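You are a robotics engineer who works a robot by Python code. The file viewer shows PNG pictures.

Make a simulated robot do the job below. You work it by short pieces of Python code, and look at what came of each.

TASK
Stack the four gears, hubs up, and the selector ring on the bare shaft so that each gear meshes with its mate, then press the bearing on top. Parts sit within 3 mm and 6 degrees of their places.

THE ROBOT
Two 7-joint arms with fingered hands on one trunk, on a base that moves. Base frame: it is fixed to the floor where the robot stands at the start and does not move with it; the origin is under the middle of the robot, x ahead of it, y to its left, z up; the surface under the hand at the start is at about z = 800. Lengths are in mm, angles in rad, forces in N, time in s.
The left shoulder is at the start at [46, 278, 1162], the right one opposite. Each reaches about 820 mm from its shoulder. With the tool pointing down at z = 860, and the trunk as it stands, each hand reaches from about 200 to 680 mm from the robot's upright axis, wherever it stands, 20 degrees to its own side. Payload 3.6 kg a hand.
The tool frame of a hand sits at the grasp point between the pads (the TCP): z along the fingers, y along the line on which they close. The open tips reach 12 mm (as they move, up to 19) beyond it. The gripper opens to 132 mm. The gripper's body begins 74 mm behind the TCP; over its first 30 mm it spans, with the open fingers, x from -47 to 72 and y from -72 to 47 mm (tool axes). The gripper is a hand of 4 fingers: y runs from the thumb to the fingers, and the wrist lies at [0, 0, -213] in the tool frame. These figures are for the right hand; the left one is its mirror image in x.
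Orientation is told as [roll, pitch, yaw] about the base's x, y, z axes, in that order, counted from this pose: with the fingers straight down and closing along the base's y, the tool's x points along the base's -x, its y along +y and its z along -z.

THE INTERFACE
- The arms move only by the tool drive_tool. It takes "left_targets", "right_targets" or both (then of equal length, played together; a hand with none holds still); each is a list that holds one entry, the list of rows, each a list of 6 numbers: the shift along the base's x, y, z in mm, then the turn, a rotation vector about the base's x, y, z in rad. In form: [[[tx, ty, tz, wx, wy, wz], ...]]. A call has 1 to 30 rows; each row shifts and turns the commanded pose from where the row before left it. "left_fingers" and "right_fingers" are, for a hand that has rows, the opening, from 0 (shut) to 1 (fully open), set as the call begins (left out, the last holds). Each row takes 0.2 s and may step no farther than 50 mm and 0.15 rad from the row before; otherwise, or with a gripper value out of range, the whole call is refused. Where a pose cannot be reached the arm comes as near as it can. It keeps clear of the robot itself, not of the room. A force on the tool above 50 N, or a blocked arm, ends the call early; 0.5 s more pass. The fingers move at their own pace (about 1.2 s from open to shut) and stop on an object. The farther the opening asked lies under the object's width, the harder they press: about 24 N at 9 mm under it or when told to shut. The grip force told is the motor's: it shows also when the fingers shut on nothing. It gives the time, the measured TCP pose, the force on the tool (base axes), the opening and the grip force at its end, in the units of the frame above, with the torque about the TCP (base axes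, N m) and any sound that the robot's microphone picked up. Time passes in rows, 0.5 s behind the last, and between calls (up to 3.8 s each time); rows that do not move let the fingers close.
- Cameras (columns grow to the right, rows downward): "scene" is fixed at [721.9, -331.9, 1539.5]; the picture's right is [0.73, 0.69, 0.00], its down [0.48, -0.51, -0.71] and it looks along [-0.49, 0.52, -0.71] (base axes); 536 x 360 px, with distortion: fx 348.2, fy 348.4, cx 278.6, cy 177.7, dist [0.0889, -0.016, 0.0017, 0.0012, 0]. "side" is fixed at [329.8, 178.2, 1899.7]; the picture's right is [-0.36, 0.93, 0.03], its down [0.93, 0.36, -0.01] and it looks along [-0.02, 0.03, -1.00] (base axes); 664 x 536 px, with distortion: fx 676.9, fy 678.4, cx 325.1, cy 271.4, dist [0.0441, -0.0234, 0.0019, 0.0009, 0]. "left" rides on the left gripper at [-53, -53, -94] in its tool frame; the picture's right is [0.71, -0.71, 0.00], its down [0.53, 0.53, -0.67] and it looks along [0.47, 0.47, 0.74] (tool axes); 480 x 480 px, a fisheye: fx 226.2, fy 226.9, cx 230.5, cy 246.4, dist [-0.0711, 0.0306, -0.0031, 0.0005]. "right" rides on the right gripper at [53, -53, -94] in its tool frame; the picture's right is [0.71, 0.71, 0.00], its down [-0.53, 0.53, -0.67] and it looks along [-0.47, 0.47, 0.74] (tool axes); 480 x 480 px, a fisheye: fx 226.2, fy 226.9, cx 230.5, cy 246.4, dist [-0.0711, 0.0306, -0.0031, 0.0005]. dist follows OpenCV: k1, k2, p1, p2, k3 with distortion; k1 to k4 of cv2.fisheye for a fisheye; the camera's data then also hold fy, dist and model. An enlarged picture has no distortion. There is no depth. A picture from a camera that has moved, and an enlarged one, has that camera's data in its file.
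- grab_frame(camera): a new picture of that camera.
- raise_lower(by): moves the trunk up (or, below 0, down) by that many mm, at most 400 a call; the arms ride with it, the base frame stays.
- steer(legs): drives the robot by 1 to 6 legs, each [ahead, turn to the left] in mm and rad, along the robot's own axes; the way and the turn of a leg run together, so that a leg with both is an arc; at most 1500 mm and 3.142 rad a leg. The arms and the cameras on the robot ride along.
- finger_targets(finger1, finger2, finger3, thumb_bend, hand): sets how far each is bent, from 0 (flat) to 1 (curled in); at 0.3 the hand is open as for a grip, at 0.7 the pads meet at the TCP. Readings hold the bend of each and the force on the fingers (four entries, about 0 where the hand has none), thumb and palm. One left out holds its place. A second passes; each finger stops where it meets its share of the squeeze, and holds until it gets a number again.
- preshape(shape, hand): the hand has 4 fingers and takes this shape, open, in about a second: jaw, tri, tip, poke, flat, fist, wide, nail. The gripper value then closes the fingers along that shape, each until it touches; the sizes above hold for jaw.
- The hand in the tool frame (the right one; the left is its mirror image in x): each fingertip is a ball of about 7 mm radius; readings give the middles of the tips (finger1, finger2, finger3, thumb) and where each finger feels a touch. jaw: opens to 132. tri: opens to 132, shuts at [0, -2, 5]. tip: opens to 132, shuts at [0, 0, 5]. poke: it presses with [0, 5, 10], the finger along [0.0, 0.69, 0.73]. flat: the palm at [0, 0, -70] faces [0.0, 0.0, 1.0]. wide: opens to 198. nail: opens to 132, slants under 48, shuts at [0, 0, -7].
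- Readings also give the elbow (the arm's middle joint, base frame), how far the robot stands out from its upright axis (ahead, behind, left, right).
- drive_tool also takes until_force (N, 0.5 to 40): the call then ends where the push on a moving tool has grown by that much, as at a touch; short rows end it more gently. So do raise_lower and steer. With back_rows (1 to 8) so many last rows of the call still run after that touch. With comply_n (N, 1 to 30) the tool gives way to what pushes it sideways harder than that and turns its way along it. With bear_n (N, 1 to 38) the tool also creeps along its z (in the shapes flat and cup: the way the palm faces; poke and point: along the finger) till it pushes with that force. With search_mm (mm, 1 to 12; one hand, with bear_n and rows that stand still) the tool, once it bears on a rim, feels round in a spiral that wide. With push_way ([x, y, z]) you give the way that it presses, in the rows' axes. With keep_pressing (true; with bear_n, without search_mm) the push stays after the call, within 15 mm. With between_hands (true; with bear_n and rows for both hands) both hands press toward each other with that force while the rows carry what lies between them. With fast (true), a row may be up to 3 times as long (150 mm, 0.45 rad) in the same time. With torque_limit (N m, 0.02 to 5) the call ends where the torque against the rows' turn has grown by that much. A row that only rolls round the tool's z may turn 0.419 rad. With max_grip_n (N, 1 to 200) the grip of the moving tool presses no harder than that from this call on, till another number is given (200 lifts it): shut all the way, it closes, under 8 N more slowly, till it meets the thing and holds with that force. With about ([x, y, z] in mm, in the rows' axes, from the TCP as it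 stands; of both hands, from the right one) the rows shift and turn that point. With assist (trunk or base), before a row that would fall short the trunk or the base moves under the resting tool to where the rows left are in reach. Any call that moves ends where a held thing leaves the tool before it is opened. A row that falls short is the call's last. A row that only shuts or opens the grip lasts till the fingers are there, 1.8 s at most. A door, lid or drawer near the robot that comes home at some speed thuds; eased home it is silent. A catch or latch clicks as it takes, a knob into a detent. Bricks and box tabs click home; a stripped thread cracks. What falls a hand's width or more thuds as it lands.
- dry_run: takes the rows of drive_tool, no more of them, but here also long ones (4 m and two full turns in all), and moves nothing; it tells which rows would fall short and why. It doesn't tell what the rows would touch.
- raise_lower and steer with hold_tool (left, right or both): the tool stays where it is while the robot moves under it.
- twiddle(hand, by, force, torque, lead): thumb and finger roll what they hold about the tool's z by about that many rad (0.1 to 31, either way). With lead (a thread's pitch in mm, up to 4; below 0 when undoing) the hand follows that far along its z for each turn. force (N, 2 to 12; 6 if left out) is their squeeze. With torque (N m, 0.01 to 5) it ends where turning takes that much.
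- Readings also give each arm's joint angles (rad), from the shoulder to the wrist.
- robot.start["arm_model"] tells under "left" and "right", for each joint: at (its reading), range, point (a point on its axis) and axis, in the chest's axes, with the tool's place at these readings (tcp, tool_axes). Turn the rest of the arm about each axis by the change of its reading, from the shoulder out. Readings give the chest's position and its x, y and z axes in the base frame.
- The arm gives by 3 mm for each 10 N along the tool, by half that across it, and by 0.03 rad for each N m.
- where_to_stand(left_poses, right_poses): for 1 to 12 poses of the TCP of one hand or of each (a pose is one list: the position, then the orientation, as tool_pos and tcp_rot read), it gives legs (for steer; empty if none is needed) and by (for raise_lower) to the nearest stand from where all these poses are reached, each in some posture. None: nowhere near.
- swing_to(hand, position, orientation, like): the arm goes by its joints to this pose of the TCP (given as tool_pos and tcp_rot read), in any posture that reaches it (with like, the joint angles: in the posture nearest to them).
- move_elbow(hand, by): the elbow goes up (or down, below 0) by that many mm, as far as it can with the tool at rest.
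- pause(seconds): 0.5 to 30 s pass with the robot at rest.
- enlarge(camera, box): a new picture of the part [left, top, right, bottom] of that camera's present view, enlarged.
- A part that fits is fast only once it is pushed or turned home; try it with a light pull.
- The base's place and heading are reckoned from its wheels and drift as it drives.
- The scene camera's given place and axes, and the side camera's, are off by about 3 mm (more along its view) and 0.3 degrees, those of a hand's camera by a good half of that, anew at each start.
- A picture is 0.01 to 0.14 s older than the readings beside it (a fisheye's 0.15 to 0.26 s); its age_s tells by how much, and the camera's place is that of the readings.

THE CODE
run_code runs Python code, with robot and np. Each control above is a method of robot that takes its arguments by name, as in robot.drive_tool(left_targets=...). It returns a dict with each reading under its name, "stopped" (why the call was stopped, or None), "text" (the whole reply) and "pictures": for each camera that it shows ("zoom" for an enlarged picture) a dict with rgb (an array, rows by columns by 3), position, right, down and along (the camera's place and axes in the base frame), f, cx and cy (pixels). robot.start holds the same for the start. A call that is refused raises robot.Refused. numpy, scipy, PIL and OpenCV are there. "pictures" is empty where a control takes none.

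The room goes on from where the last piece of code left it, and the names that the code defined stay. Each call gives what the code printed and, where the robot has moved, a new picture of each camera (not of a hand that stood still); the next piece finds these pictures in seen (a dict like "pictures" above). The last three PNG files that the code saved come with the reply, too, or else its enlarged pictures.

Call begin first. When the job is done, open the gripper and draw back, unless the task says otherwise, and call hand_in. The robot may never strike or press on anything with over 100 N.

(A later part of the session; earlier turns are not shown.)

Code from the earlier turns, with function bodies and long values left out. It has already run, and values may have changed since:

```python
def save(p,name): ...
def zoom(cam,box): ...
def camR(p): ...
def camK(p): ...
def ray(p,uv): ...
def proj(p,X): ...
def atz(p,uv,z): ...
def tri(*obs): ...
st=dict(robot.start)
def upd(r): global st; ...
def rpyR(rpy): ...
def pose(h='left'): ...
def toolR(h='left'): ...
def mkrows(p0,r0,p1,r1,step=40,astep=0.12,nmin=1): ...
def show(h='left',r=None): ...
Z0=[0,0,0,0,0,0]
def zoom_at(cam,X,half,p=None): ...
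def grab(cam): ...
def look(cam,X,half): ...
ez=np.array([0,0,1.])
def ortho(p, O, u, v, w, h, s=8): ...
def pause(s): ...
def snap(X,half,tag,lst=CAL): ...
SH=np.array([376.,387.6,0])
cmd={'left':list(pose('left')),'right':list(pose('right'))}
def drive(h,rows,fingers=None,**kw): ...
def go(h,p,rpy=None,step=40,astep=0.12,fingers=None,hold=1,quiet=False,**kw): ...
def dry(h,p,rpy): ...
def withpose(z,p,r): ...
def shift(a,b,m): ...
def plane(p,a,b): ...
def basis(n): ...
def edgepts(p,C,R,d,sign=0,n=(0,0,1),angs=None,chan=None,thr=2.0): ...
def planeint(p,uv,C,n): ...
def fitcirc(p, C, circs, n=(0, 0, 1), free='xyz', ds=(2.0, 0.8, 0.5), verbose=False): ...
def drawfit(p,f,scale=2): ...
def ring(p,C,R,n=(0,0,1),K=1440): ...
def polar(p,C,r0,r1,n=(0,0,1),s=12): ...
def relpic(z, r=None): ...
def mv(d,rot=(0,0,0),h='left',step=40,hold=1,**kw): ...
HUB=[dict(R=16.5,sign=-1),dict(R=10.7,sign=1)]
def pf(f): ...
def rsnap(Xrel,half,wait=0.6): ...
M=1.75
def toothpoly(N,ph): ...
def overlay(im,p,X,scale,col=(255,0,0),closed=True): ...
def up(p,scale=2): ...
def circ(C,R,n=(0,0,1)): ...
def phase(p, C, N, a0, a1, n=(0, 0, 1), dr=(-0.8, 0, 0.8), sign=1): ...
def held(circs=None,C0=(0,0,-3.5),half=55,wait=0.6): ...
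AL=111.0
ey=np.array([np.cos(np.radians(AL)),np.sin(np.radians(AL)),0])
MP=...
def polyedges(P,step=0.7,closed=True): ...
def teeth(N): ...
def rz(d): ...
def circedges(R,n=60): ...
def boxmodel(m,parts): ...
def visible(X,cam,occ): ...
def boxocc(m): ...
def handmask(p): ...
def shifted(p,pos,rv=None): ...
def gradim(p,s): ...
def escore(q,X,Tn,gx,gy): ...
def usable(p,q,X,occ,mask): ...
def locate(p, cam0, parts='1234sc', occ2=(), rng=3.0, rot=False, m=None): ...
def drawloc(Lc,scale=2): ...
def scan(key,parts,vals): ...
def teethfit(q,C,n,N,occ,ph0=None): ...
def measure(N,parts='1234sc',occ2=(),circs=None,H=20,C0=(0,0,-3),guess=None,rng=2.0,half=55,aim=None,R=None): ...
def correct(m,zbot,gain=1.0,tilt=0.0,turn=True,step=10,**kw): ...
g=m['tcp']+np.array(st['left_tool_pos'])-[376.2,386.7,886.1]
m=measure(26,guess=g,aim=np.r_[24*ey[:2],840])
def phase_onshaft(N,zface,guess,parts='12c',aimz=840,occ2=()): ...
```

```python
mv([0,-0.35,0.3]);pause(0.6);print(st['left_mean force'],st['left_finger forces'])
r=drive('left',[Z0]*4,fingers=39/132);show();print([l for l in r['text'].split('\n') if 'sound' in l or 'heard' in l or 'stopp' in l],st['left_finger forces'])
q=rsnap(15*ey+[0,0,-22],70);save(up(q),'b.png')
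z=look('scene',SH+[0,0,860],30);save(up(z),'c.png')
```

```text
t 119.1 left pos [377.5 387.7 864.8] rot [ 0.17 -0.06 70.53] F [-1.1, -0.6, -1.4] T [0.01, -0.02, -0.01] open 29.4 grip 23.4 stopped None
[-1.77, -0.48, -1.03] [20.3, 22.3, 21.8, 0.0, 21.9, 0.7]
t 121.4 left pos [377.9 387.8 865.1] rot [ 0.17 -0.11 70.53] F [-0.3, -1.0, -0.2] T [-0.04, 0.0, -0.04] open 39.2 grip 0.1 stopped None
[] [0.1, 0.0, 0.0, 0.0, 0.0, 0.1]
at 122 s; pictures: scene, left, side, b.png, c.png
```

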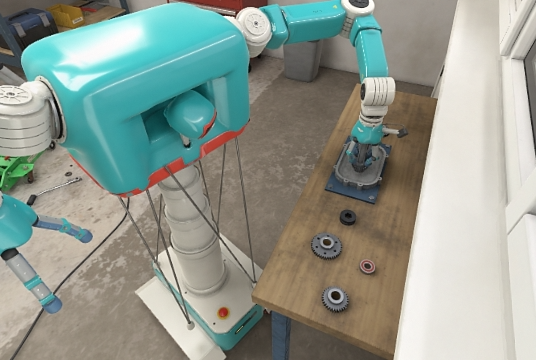

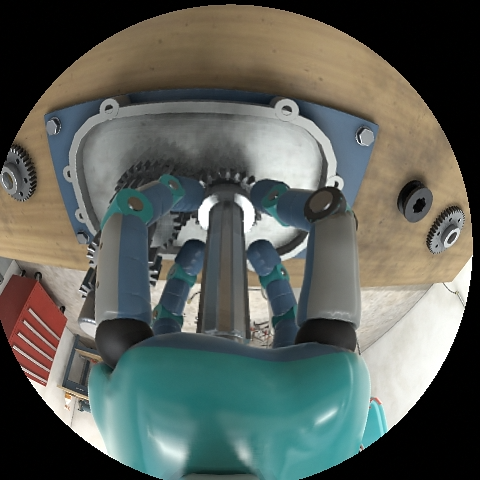

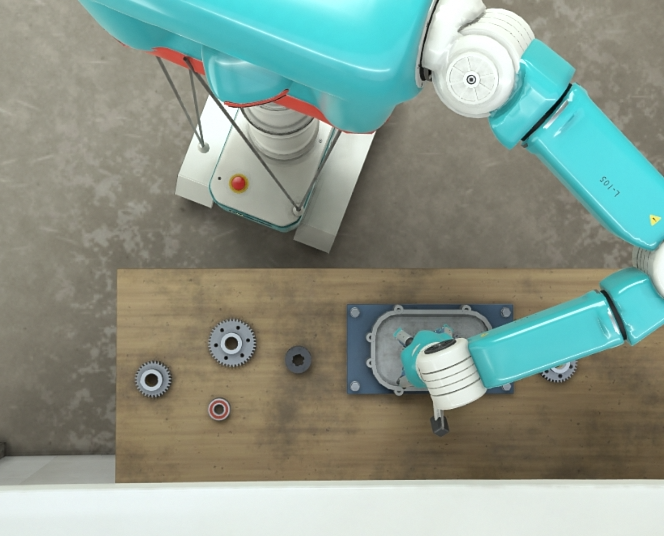

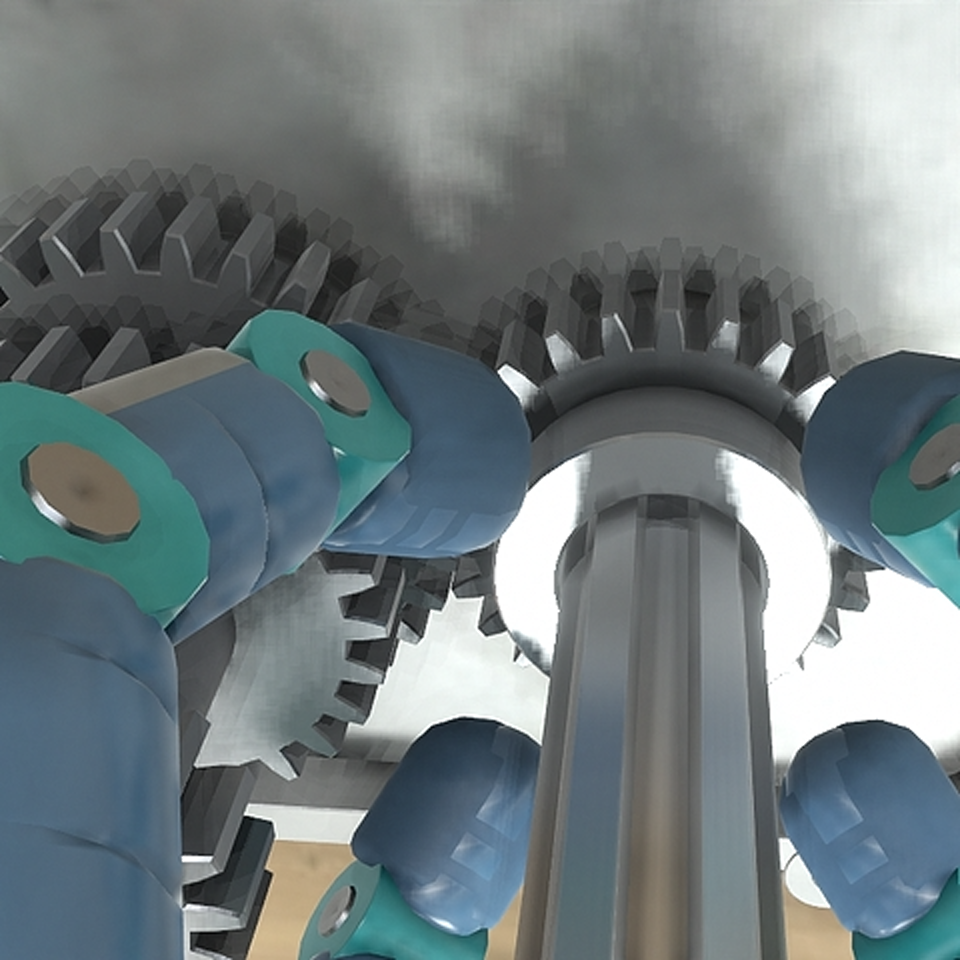

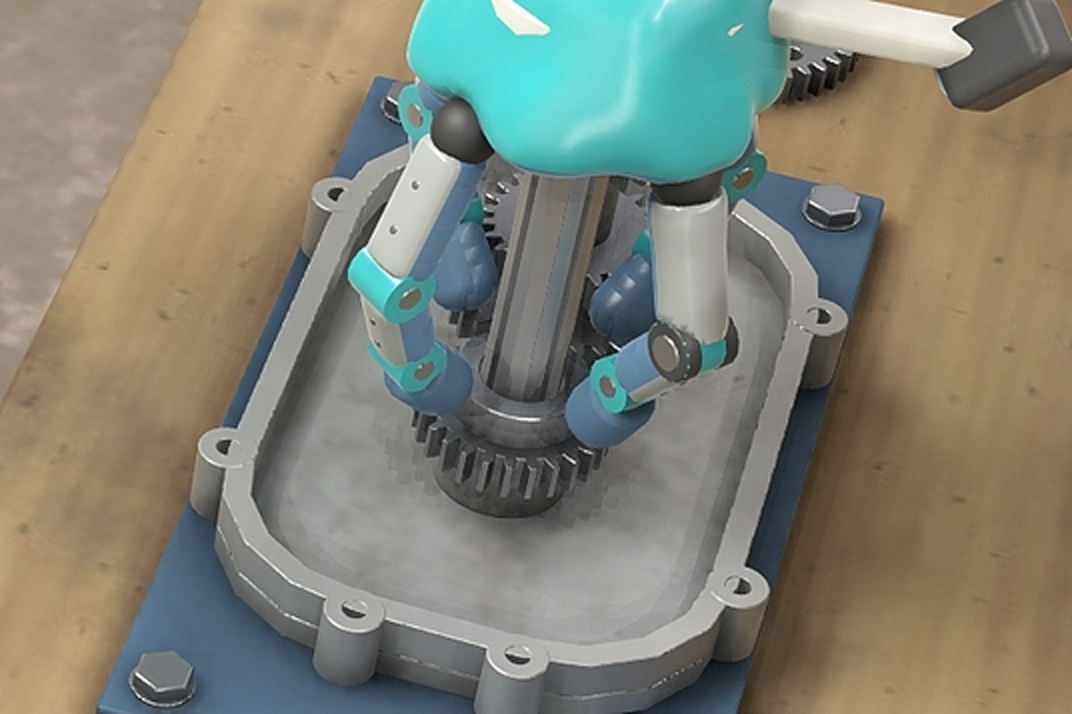

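```python
mv([0,0,105],step=5,until_force=5)
r=drive('left',[Z0]*4,fingers=90/132)
def inspect(N,zface,parts='1234s',occ2=(),aimz=870,half=60,guess=None):
    pause(0.6);p=relpic(grab('left'))
    guess=np.array(st['left_tool_pos'])-SH if guess is None else guess
    q2=relpic(zoom_at('left',np.r_[18*ey[:2],aimz]-guess,half,p=p));O=np.zeros(3)
    Lc=locate(q2,guess+q2['position'],parts=parts,occ2=list(occ2)+[(O,N*M/2+2,zface-10,zface)],rng=2.8,rot=True)
    q=Lc['q'];res=[]
    occ=boxocc(MP)+[(O,17.3,zface+1,zface+10)]
    for dz in np.arange(-2,12.1,0.5):
        ph,a,b=teethfit(q,np.array([0,0,zface+dz]),ez,N,occ);res.append((a,ph,zface+dz,b))
    a,ph,zf,b=max(res);P=360/N;d=((AL+P/2-ph)+P/2)%P-P/2
    print('face z',zf,'(want',zface,') phase off %.2f'%d,'score %.2f/%.2f'%(a,b),'loc',round(Lc['score'],3),np.degrees(Lc['rv']),'tcp',Lc['cam']-q2['position'])
    im=drawloc(Lc,2);overlay(im,q,toothpoly(N,ph)+[0,0,zf],2,(0,255,0));overlay(im,q,circ([0,0,zf+10],16.5),2,(0,255,0));save(np.hstack([up(q),im]),'a.png')
    return Lc
Lc=inspect(26,839)
```

```text
t 126.9 left pos [376.2 387.8 970.8] rot [ 0.17 -0.11 70.53] F [-0.8, 0.2, -1.3] T [-0.02, -0.02, 0.03] open 39.2 grip 0.0 stopped None
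face z 838.0 (want 839 ) phase off -2.65 score 0.44/0.23 loc 0.4 [-0.22   0.074  0.644] tcp [  1.554   0.803 970.934]
at 129 s; pictures: scene, left, side, a.png
```

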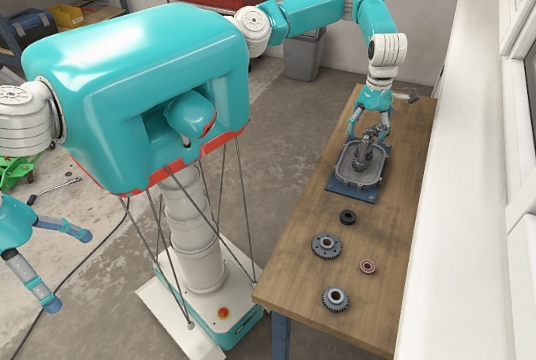

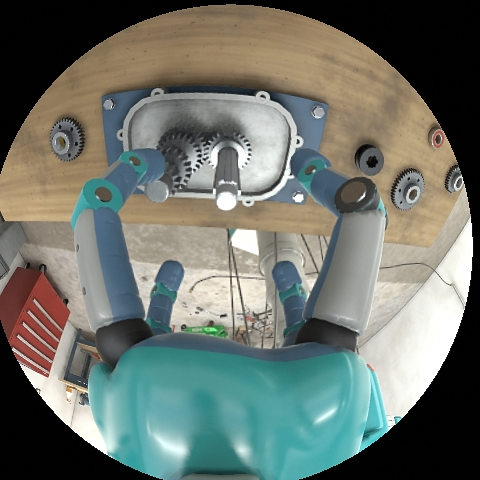

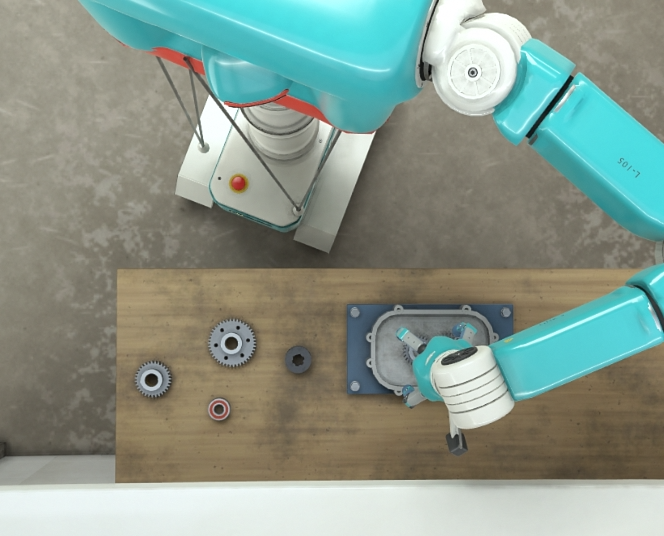

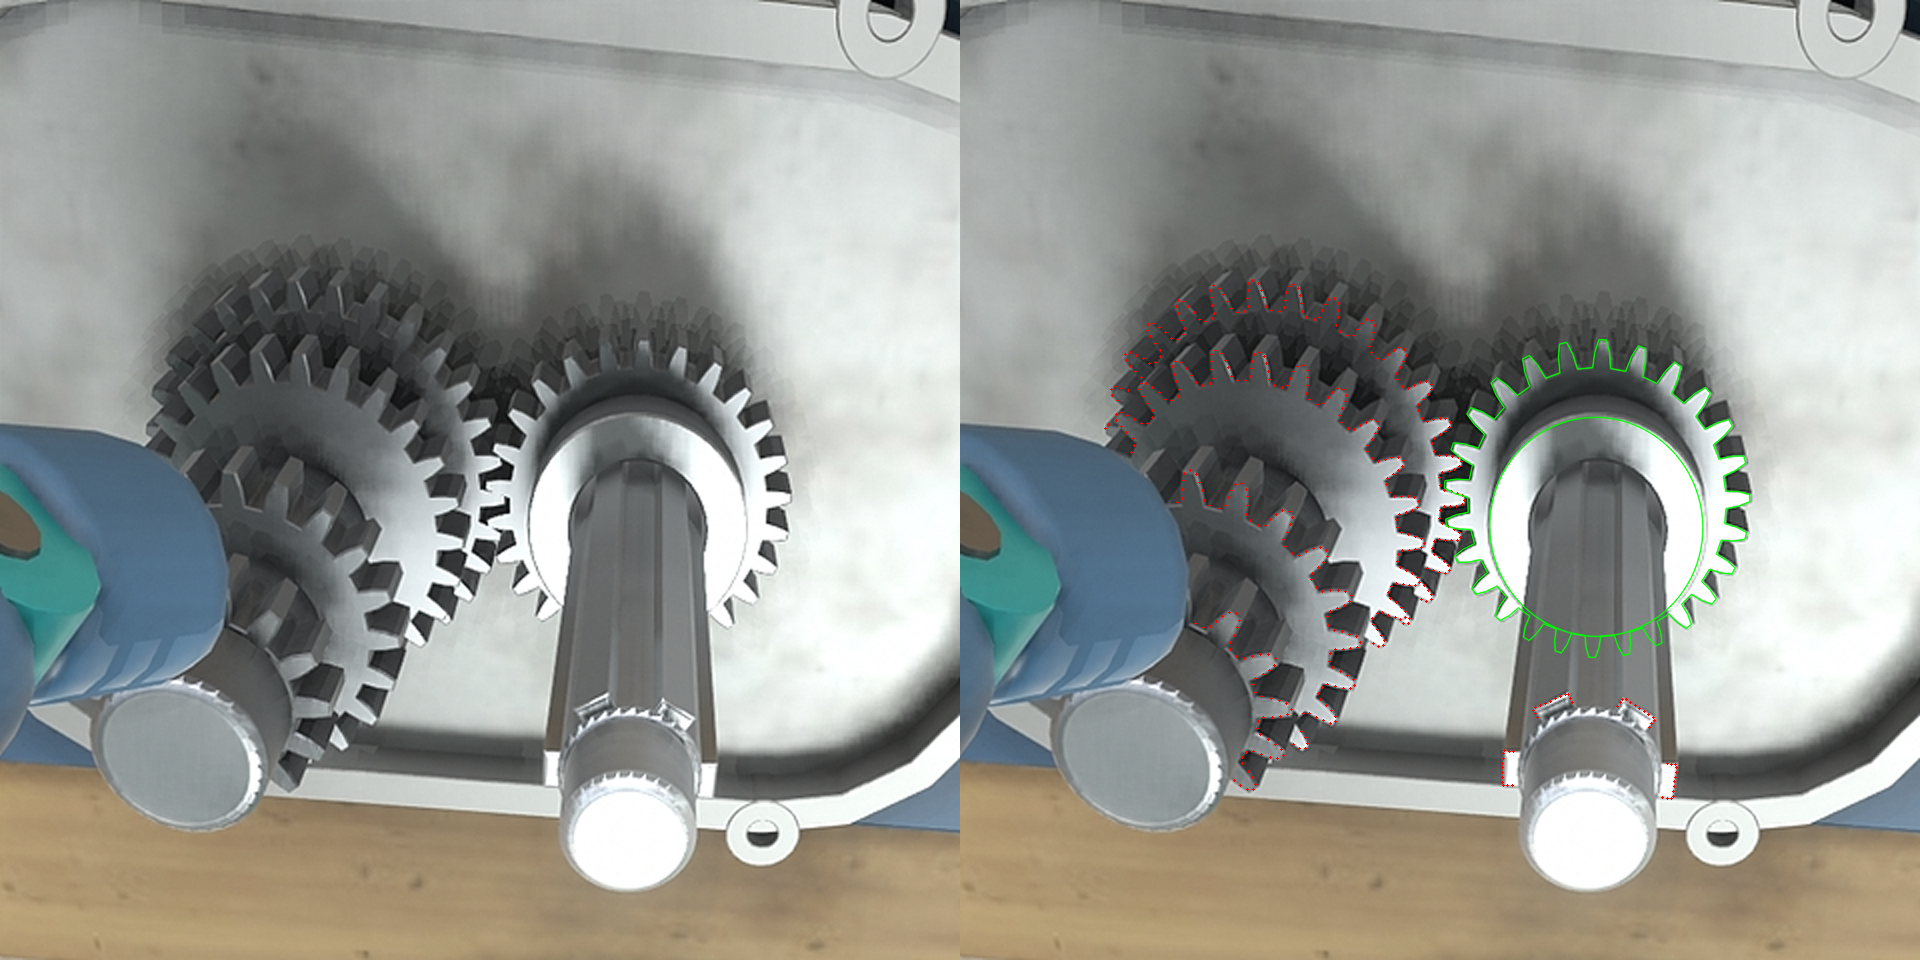

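```python
def findhub(Xrel,half=50,circs=None):
    circs=circs or HUB
    q=rsnap(np.array(Xrel)-[0,0,5],half)
    # coarse search
    gx,gy=gradim(q,2.0);best=(-1,None)
    xs=[circedges(c['R'],40) for c in circs];X=np.vstack([a for a,b in xs]);Tn=np.vstack([b for a,b in xs])
    for dx in np.arange(-10,10.1,.7):
        for dy in np.arange(-10,10.1,.7):
            C=np.array(Xrel,float)+[dx,dy,0];s=escore(q,X+C,Tn,gx,gy).mean()
            if s>best[0]: best=(s,C)
    f=fitcirc(q,best[1],circs,free='xy',ds=(1.5,));f=fitcirc(q,f['C'],circs,free='xyz',ds=(1.2,.8,.5))
    print('hub rel',f['C'].round(2),'inl %.2f'%f['inl'],f['npts'],'abs',(f['C']+st['left_tool_pos']).round(1))
    return q,f
go('left',SH+[0,0,1000],(0,0,66))
go('left',[450,200,1000],(0,0,-24))
print(dry('left',(565,12,900),(0,0,-24)))
go('left',[565,12,960],(0,0,-24),fingers=72/132)
go('left',[565,12,850],(0,0,-24),step=25)
q,f=findhub([0,0,-30])
ph,a,b=teethfit(q,f['C']-[0,0,10],ez,31,[(f['C'],17.3,f['C'][2]-9,f['C'][2])]);print(ph,a,b)
im=drawfit(q,f,2);save(overlay(im,q,f['C']-[0,0,10]+toothpoly(31,ph),2,(0,255,0)),'a.png')
```

```text
t 129.9 left pos [377.2 389.4 999.1] rot [ 0.17 -0.17 66.12] F [-0.4, 0.9, 0.2] T [0.04, 0.01, 0.03] open 88.9 grip 0.1 stopped None
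t 133.2 left pos [ 450.7  199.  1000.5] rot [  0.    -0.11 -23.89] F [-0.3, 0.1, 0.4] T [0.01, -0.04, -0.01] open 88.9 grip 0.1 stopped None
every row is in reach
t 134.9 left pos [563.7  10.7 960.4] rot [  0.     0.   -23.84] F [-0.5, 0.9, 0.4] T [-0.01, -0.04, 0.01] open 71.1 grip 0.0 stopped None
t 136.5 left pos [565.1  10.1 850.3] rot [  0.    -0.11 -23.84] F [-0.7, 0.1, -0.1] T [-0.01, 0.0, 0.0] open 71.1 grip 0.0 stopped None
hub rel [  3.65   2.61 -30.54] inl 0.58 172 abs [568.7  12.9 819.7]
7.5 0.32969586414513 0.1359095739276927
at 137 s; pictures: scene, left, side, a.png
```

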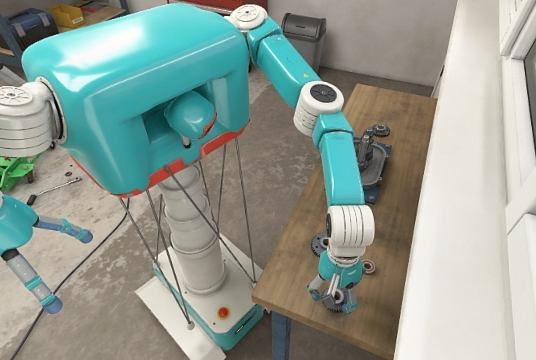

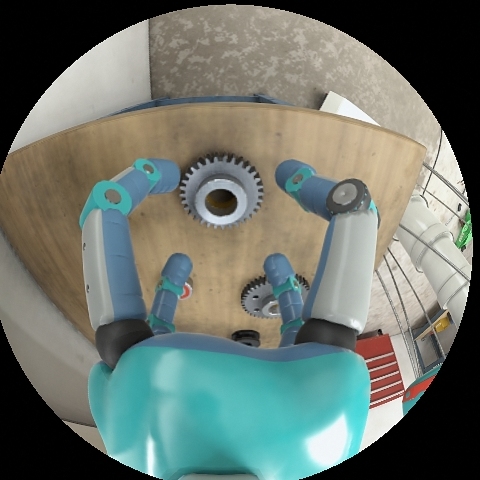

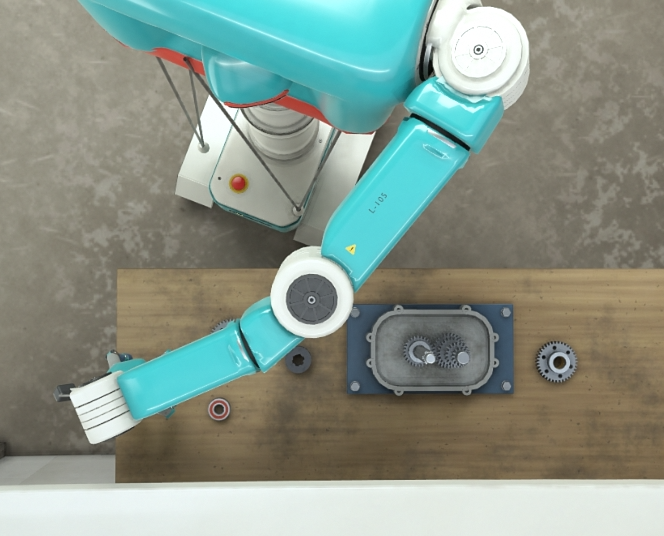

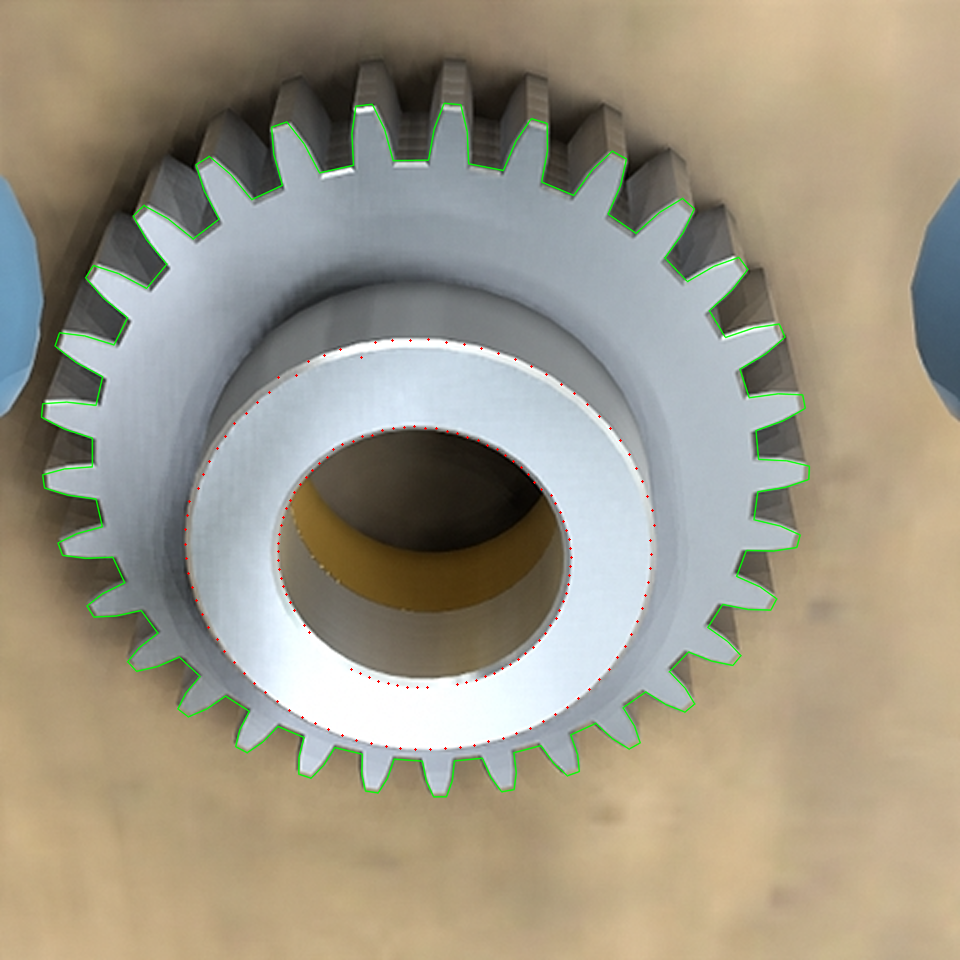

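```python
def descend_to(f,ztop=-3.6,rot=0,circs=None,half=55):
    mv(np.r_[f['C'][:2],f['C'][2]-ztop+4],rot=(0,0,rot),step=8,until_force=4)
    q,f=findhub([0,0,ztop-4],half,circs)
    if np.linalg.norm(f['C'][:2])>4 or f['inl']<0.35: print('CHECK');return q,f
    mv(np.r_[f['C'][:2],f['C'][2]-ztop],step=2,until_force=3)
    return findhub([0,0,ztop],half,circs)
q,f=descend_to(f,rot=2.4)
save(drawfit(q,f,2),'a.png')
```

```text
t 138.5 left pos [569.5  14.8 827. ] rot [ -0.06   0.17 -21.89] F [-0.9, 0.0, -0.5] T [0.0, -0.04, -0.02] open 71.1 grip 0.0 stopped None
hub rel [-0.78 -1.61 -8.27] inl 0.79 167 abs [568.7  13.1 818.9]
t 140.0 left pos [568.1  15.  822.8] rot [ -0.06   0.17 -21.89] F [-0.8, -0.7, -0.2] T [-0.01, -0.01, -0.02] open 71.1 grip 0.1 stopped None
hub rel [-0.03 -0.53 -2.74] inl 0.78 167 abs [568.1  14.4 820.2]
at 141 s; pictures: scene, left, side, a.png
```

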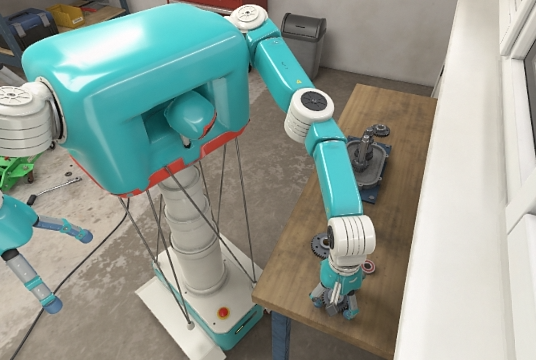

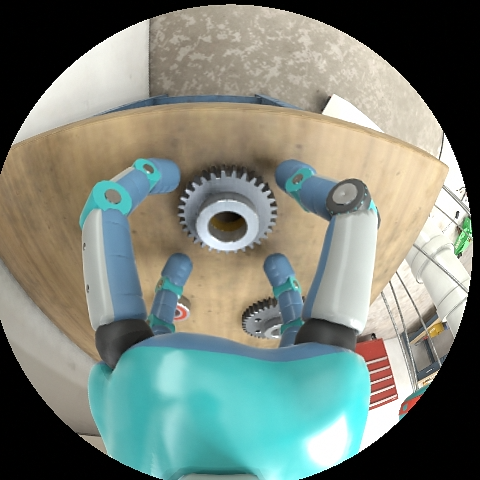

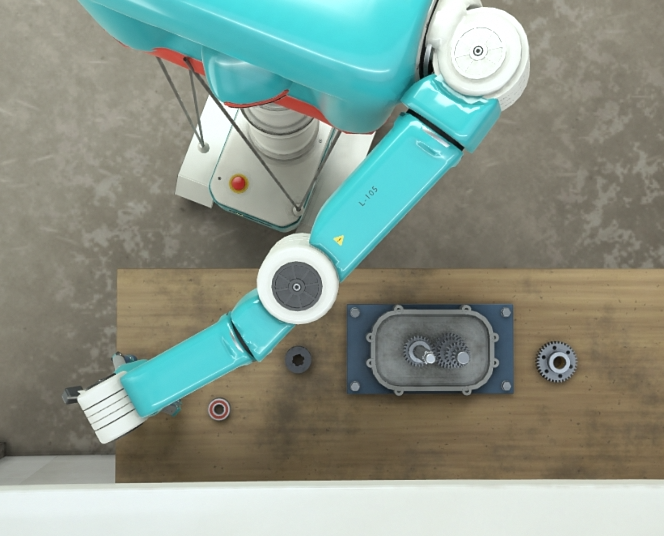

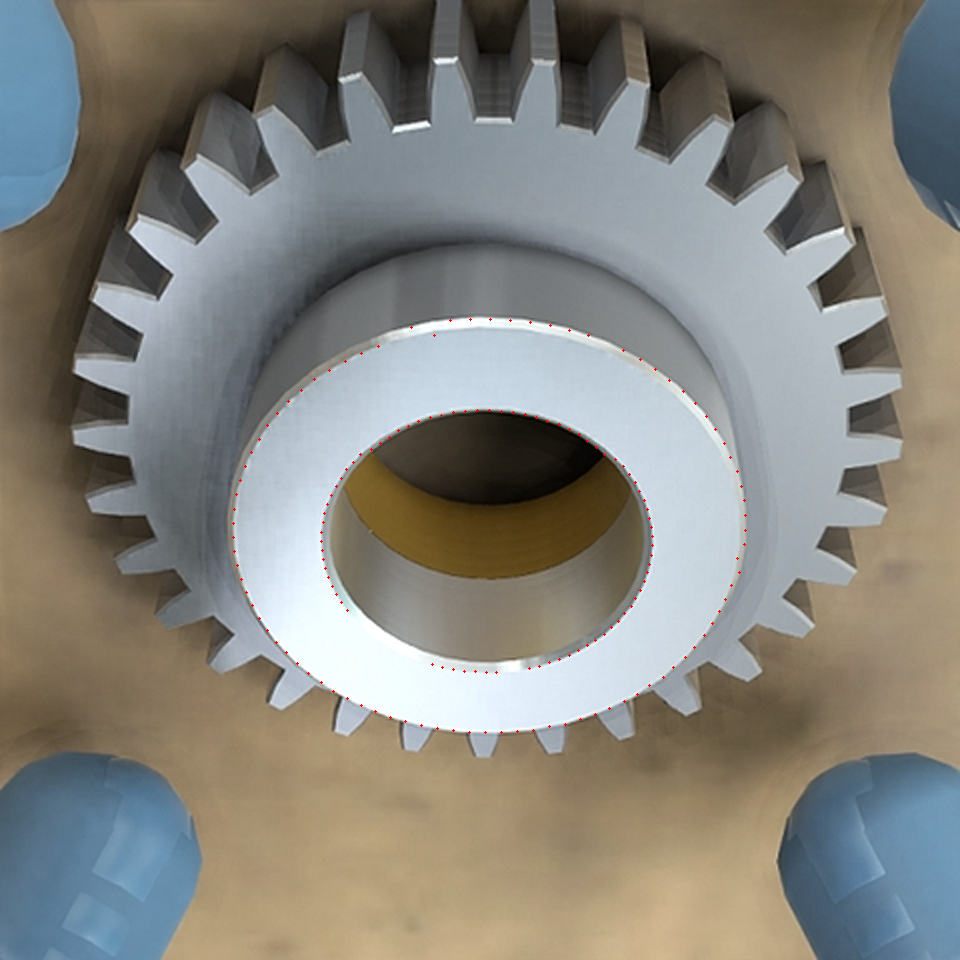

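```python
def grip(mid=44):
    drive('left',[Z0]*3,fingers=mid/132);print(st['left_finger forces'],st['left_mean force'])
    drive('left',[Z0]*8,fingers=0.0);show();print(st['left_finger forces'],st.get('left_touch'),st['left_mean force'])
grip()
mv([0,0,24],step=8)
q,f,f2=held();print(st['left_mean force'],st['left_finger forces'])
save(drawfit(q,f2,2),'a.png')
```

```text
[0.1, 0.0, 0.0, 0.1, 0.1, 0.0] [0.18, -0.06, -0.02]
t 145.3 left pos [566.6  14.  821.8] rot [ -0.06   0.17 -21.94] F [-0.4, 0.0, 0.2] T [0.01, -0.02, 0.01] open 34.3 grip 17.1 stopped None
[13.0, 13.1, 12.8, 0.0, 14.4, 0.0] [[-15.7, 0.2, 2.7], [-0.5, 17.0, 2.9], [17.2, 0.4, 2.9], [0.2, -16.7, 4.0]] [0.02, -0.23, 0.37]
t 146.5 left pos [567.4  14.7 844.3] rot [ -0.06   0.17 -21.89] F [-0.7, -0.6, -2.1] T [-0.01, 0.01, -0.02] open 34.5 grip 24.5 stopped None
held C [-0.739  0.659 -1.629] inl 0.77 | free n: C [-0.689  0.52  -1.439] n [-0.006  0.001  1.   ] | in tool [0.829 0.23  1.441] tool z [-0.003 -0.001 -1.   ]
[0.07, 0.17, -1.75] [18.5, 18.2, 18.2, 0.0, 20.1, 0.0]
at 147 s; pictures: scene, left, side, a.png
```

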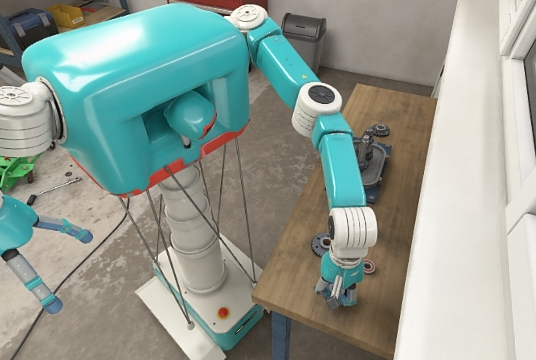

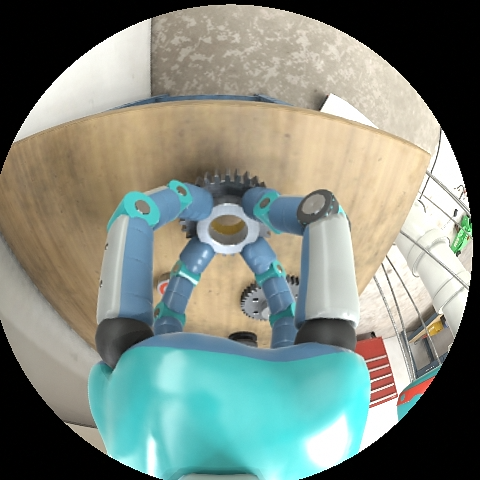

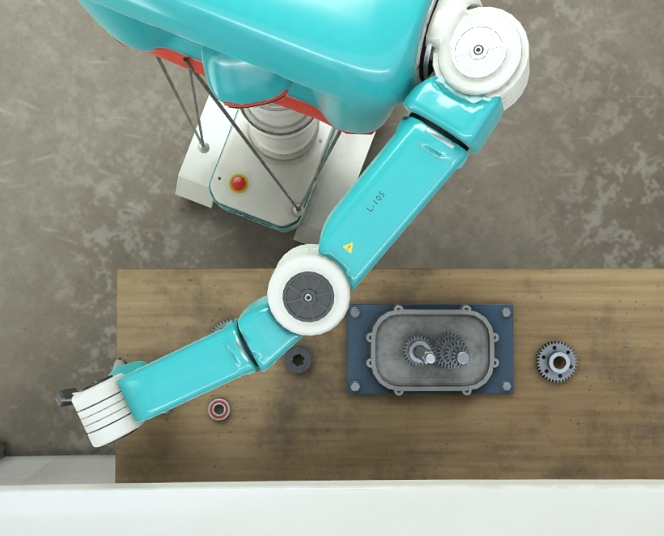

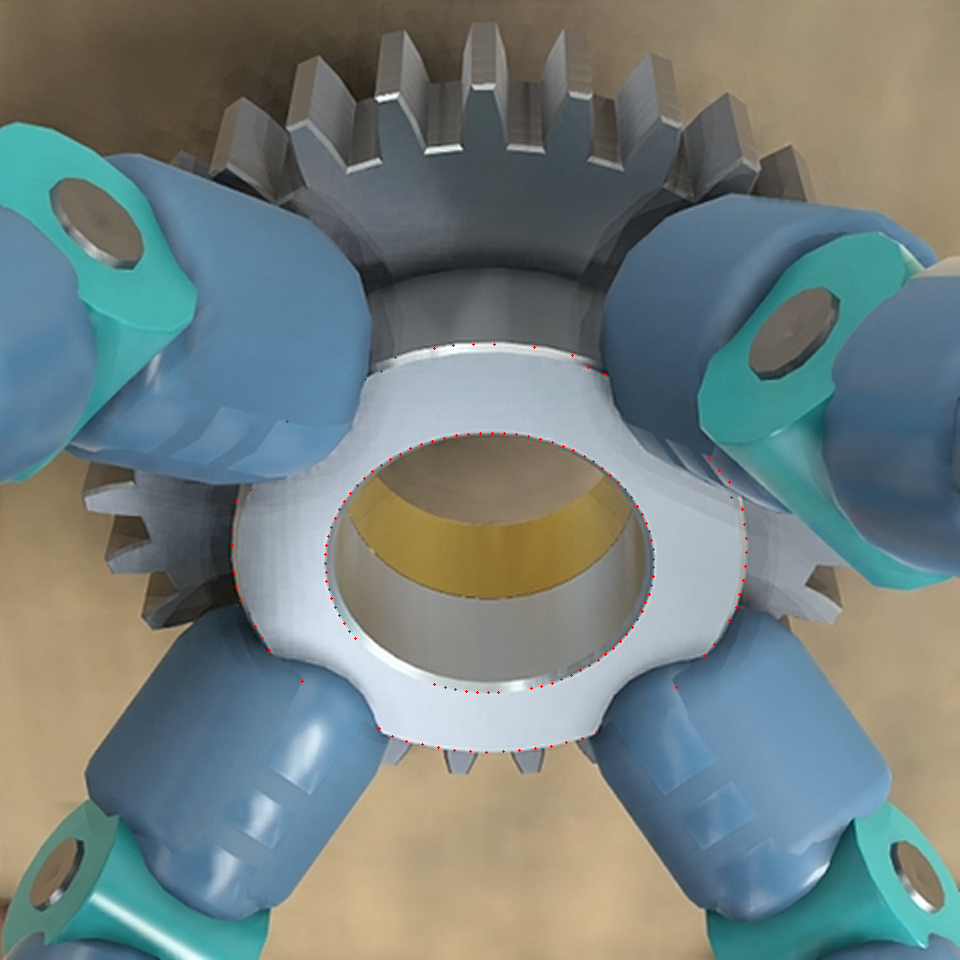

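```python
go('left',[545,20,1000],(0,0,-21.6),step=30)
go('left',[450,200,1000],(0,0,0),step=30)
go('left',SH+[0,0,1000],(0,0,66),step=30)
OC=[(np.zeros(3),25,829,839),(np.zeros(3),17.3,839,849)]
m=measure(31,parts='1234s',occ2=OC,C0=(0,0,-1.5),rng=2.8)
g=correct(m,945,tilt=0.6)
m=measure(31,parts='1234s',occ2=OC,C0=(0,0,-1.5),guess=g)
```

```text
t 149.0 left pos [544.6  20.9 999.3] rot [  0.     0.06 -21.43] F [-0.4, -0.1, -2.2] T [0.01, 0.0, 0.03] open 34.5 grip 23.7 stopped None
t 151.1 left pos [449.6 199.6 999.7] rot [ 0.   -0.11  0.23] F [-1.0, 0.3, -2.1] T [0.02, -0.01, 0.0] open 34.1 grip 23.7 stopped None
t 153.8 left pos [ 374.7  387.7 1001.8] rot [ 0.06  0.23 65.95] F [0.5, 0.0, -1.7] T [-0.01, -0.01, 0.0] open 34.3 grip 23.6 stopped None
top [  -0.14   -0.13 1000.26] bot [ -0.36  -0.01 980.26] tilt(deg) [ 0.65 -0.34] inhand [-0.97 -0.74 -2.09] inl 0.81 | loc score 0.377 n=606 rv [-0.16  0.01  0.72] | turn needed 2.87 (0.31/0.15)
t 155.9 left pos [375.4 388.5 965.7] rot [-0.11 -0.06 68.81] F [-0.4, 0.8, -2.3] T [-0.03, 0.02, 0.0] open 34.0 grip 24.1 stopped None
top [  0.45   0.8  964.17] bot [  0.35   0.84 944.17] tilt(deg) [ 0.28 -0.11] inhand [-0.76 -0.78 -2.04] inl 0.84 | loc score 0.362 n=522 rv [-0.25  0.22  0.77] | turn needed -0.19 (0.27/0.14)
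at 157 s; pictures: scene, left, side, a.png
```

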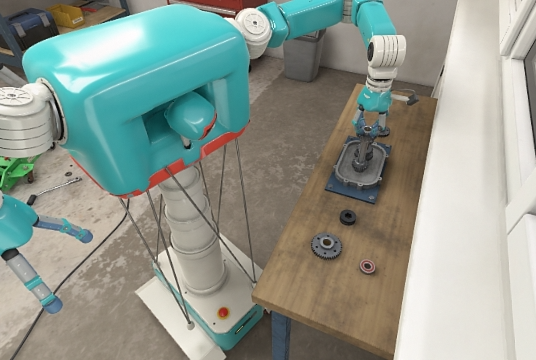

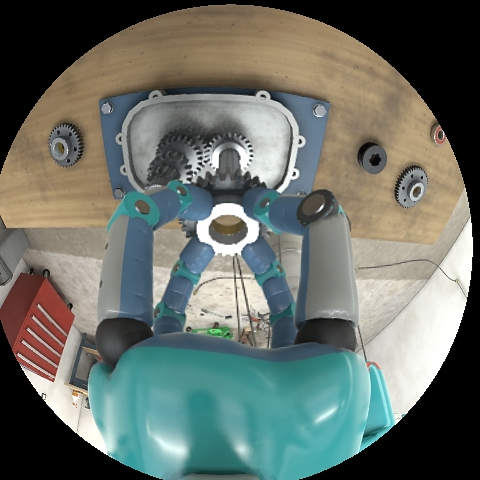

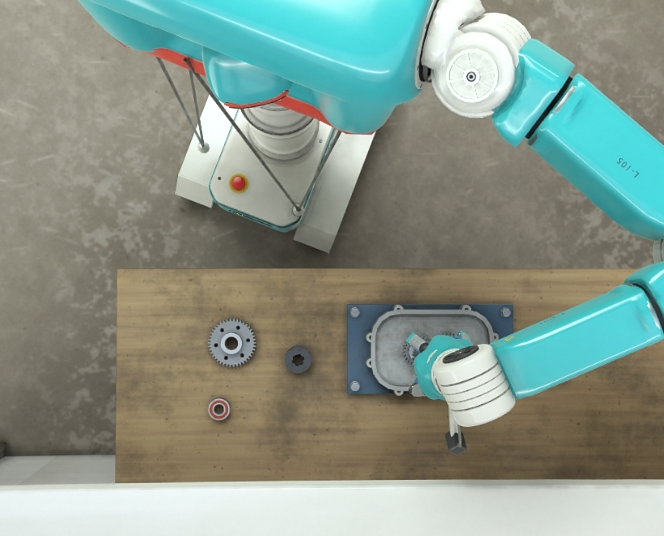

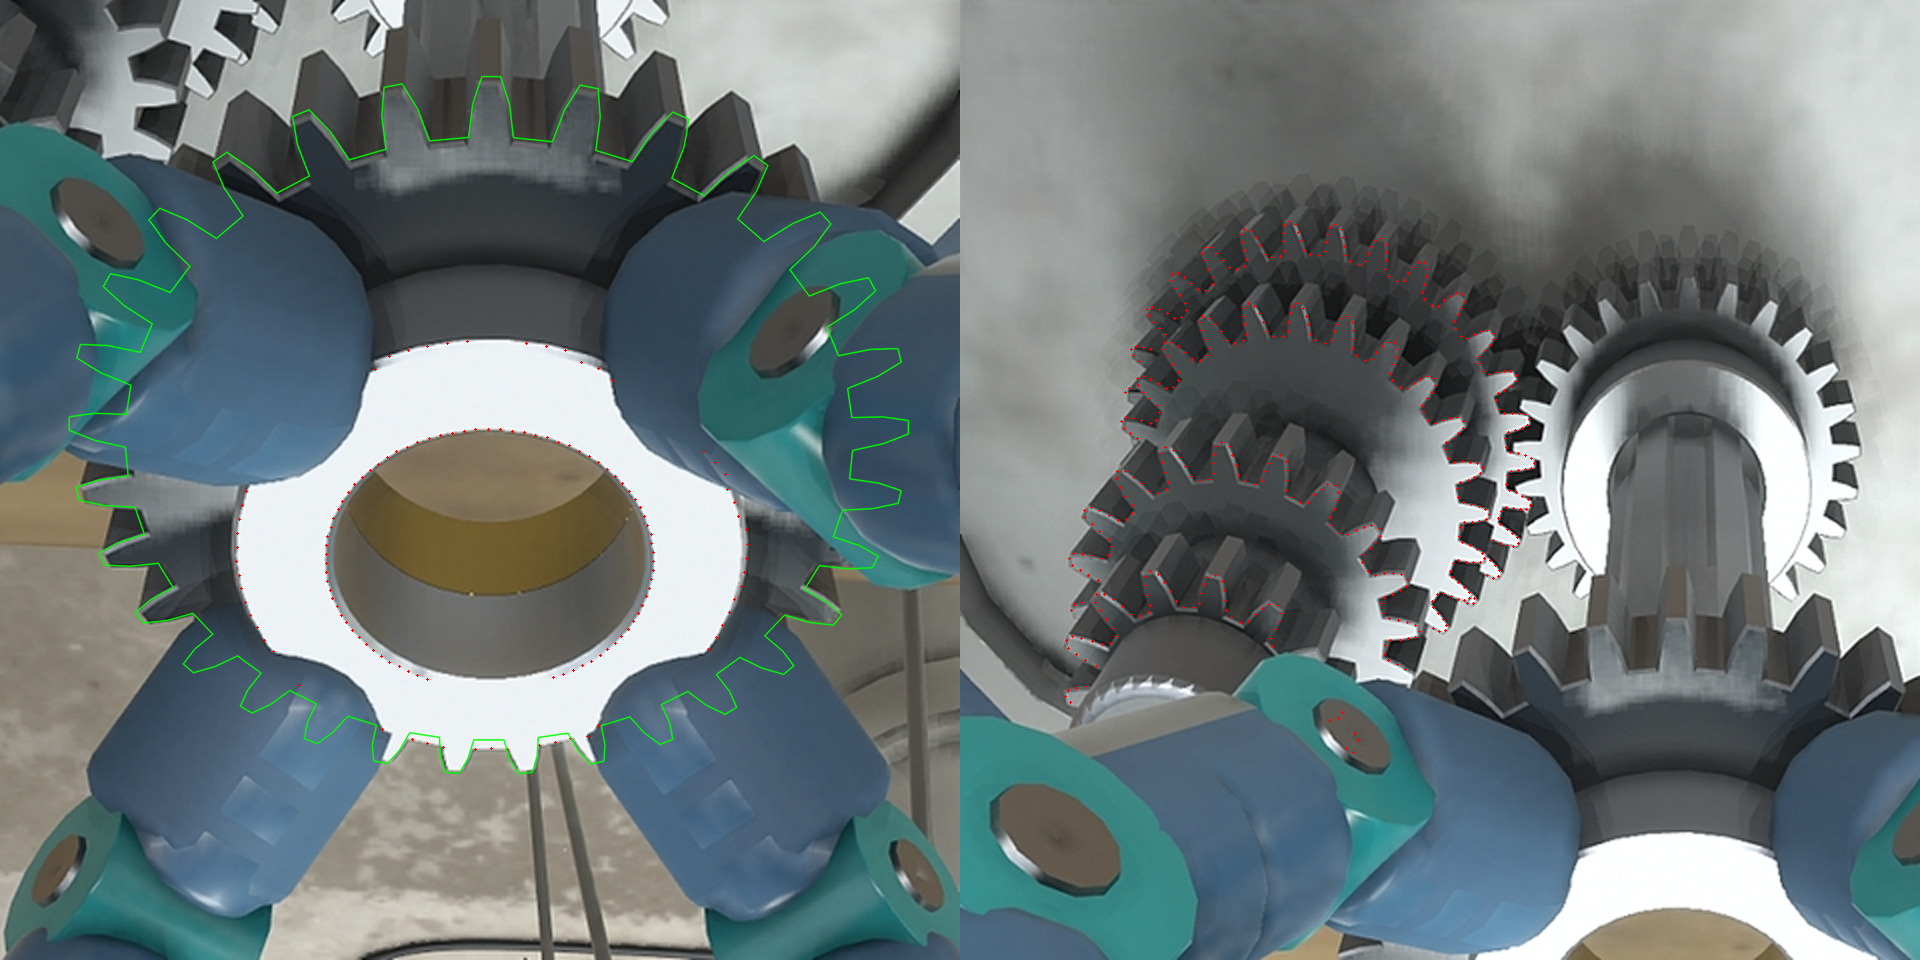

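```python
kw=dict(parts='1234s',occ2=OC,C0=(0,0,-2))
g=correct(m,928,step=3,until_force=4,turn=False,gain=0.8)
m=measure(31,guess=g,**kw);print(st['left_mean force'])
if np.linalg.norm(m['bot'][:2]-[0.3,0.1])>0.5:
    g=correct(m,926.5,step=3,until_force=4,turn=False,gain=0.6)
    m=measure(31,guess=g,**kw);print(st['left_mean force'])
g=correct(m,917,gain=0.3,step=1,until_force=4,turn=False)
m=measure(31,guess=g,**kw);print(st['left_mean force'])
```

```text
t 158.4 left pos [375.4 388.8 948.8] rot [-0.11 -0.06 68.81] F [-0.8, -0.3, -0.6] T [0.01, 0.02, 0.02] open 34.0 grip 24.8 stopped None
top [ -0.34   0.26 948.06] bot [ -0.45   0.34 928.06] tilt(deg) [ 0.32 -0.23] inhand [-0.79 -0.8  -2.12] inl 0.83 | loc score 0.352 n=452 rv [-0.08  0.03  0.52] | turn needed 0.06 (0.27/0.14)
[0.2, 0.05, -2.09]
t 159.9 left pos [374.4 387.8 947.3] rot [-0.23 -0.06 68.81] F [-0.4, 0.8, -2.4] T [0.02, -0.01, -0.01] open 34.0 grip 23.6 stopped None
top [ -0.36  -0.34 945.63] bot [ -0.42  -0.24 925.63] tilt(deg) [ 0.18 -0.27] inhand [-0.79 -0.8  -2.09] inl 0.83 | loc score 0.341 n=441 rv [-0.09  0.08  0.58] | turn needed 0.00 (0.27/0.14)
[-0.19, 0.27, -2.02]
t 163.0 left pos [375.8 387.8 938.4] rot [-0.23 -0.06 68.81] F [2.0, -0.6, -0.5] T [0.04, -0.04, 0.02] open 33.8 grip 24.3 stopped None
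top [ -0.14  -0.07 937.24] bot [  0.09   0.07 917.24] tilt(deg) [-0.68 -0.41] inhand [-0.64 -0.87 -2.09] inl 0.85 | loc score 0.329 n=395 rv [-0.14 -0.14  0.29] | turn needed 0.60 (0.27/0.14)
[2.05, -0.21, -1.23]
at 164 s; pictures: scene, left, side, a.png
```

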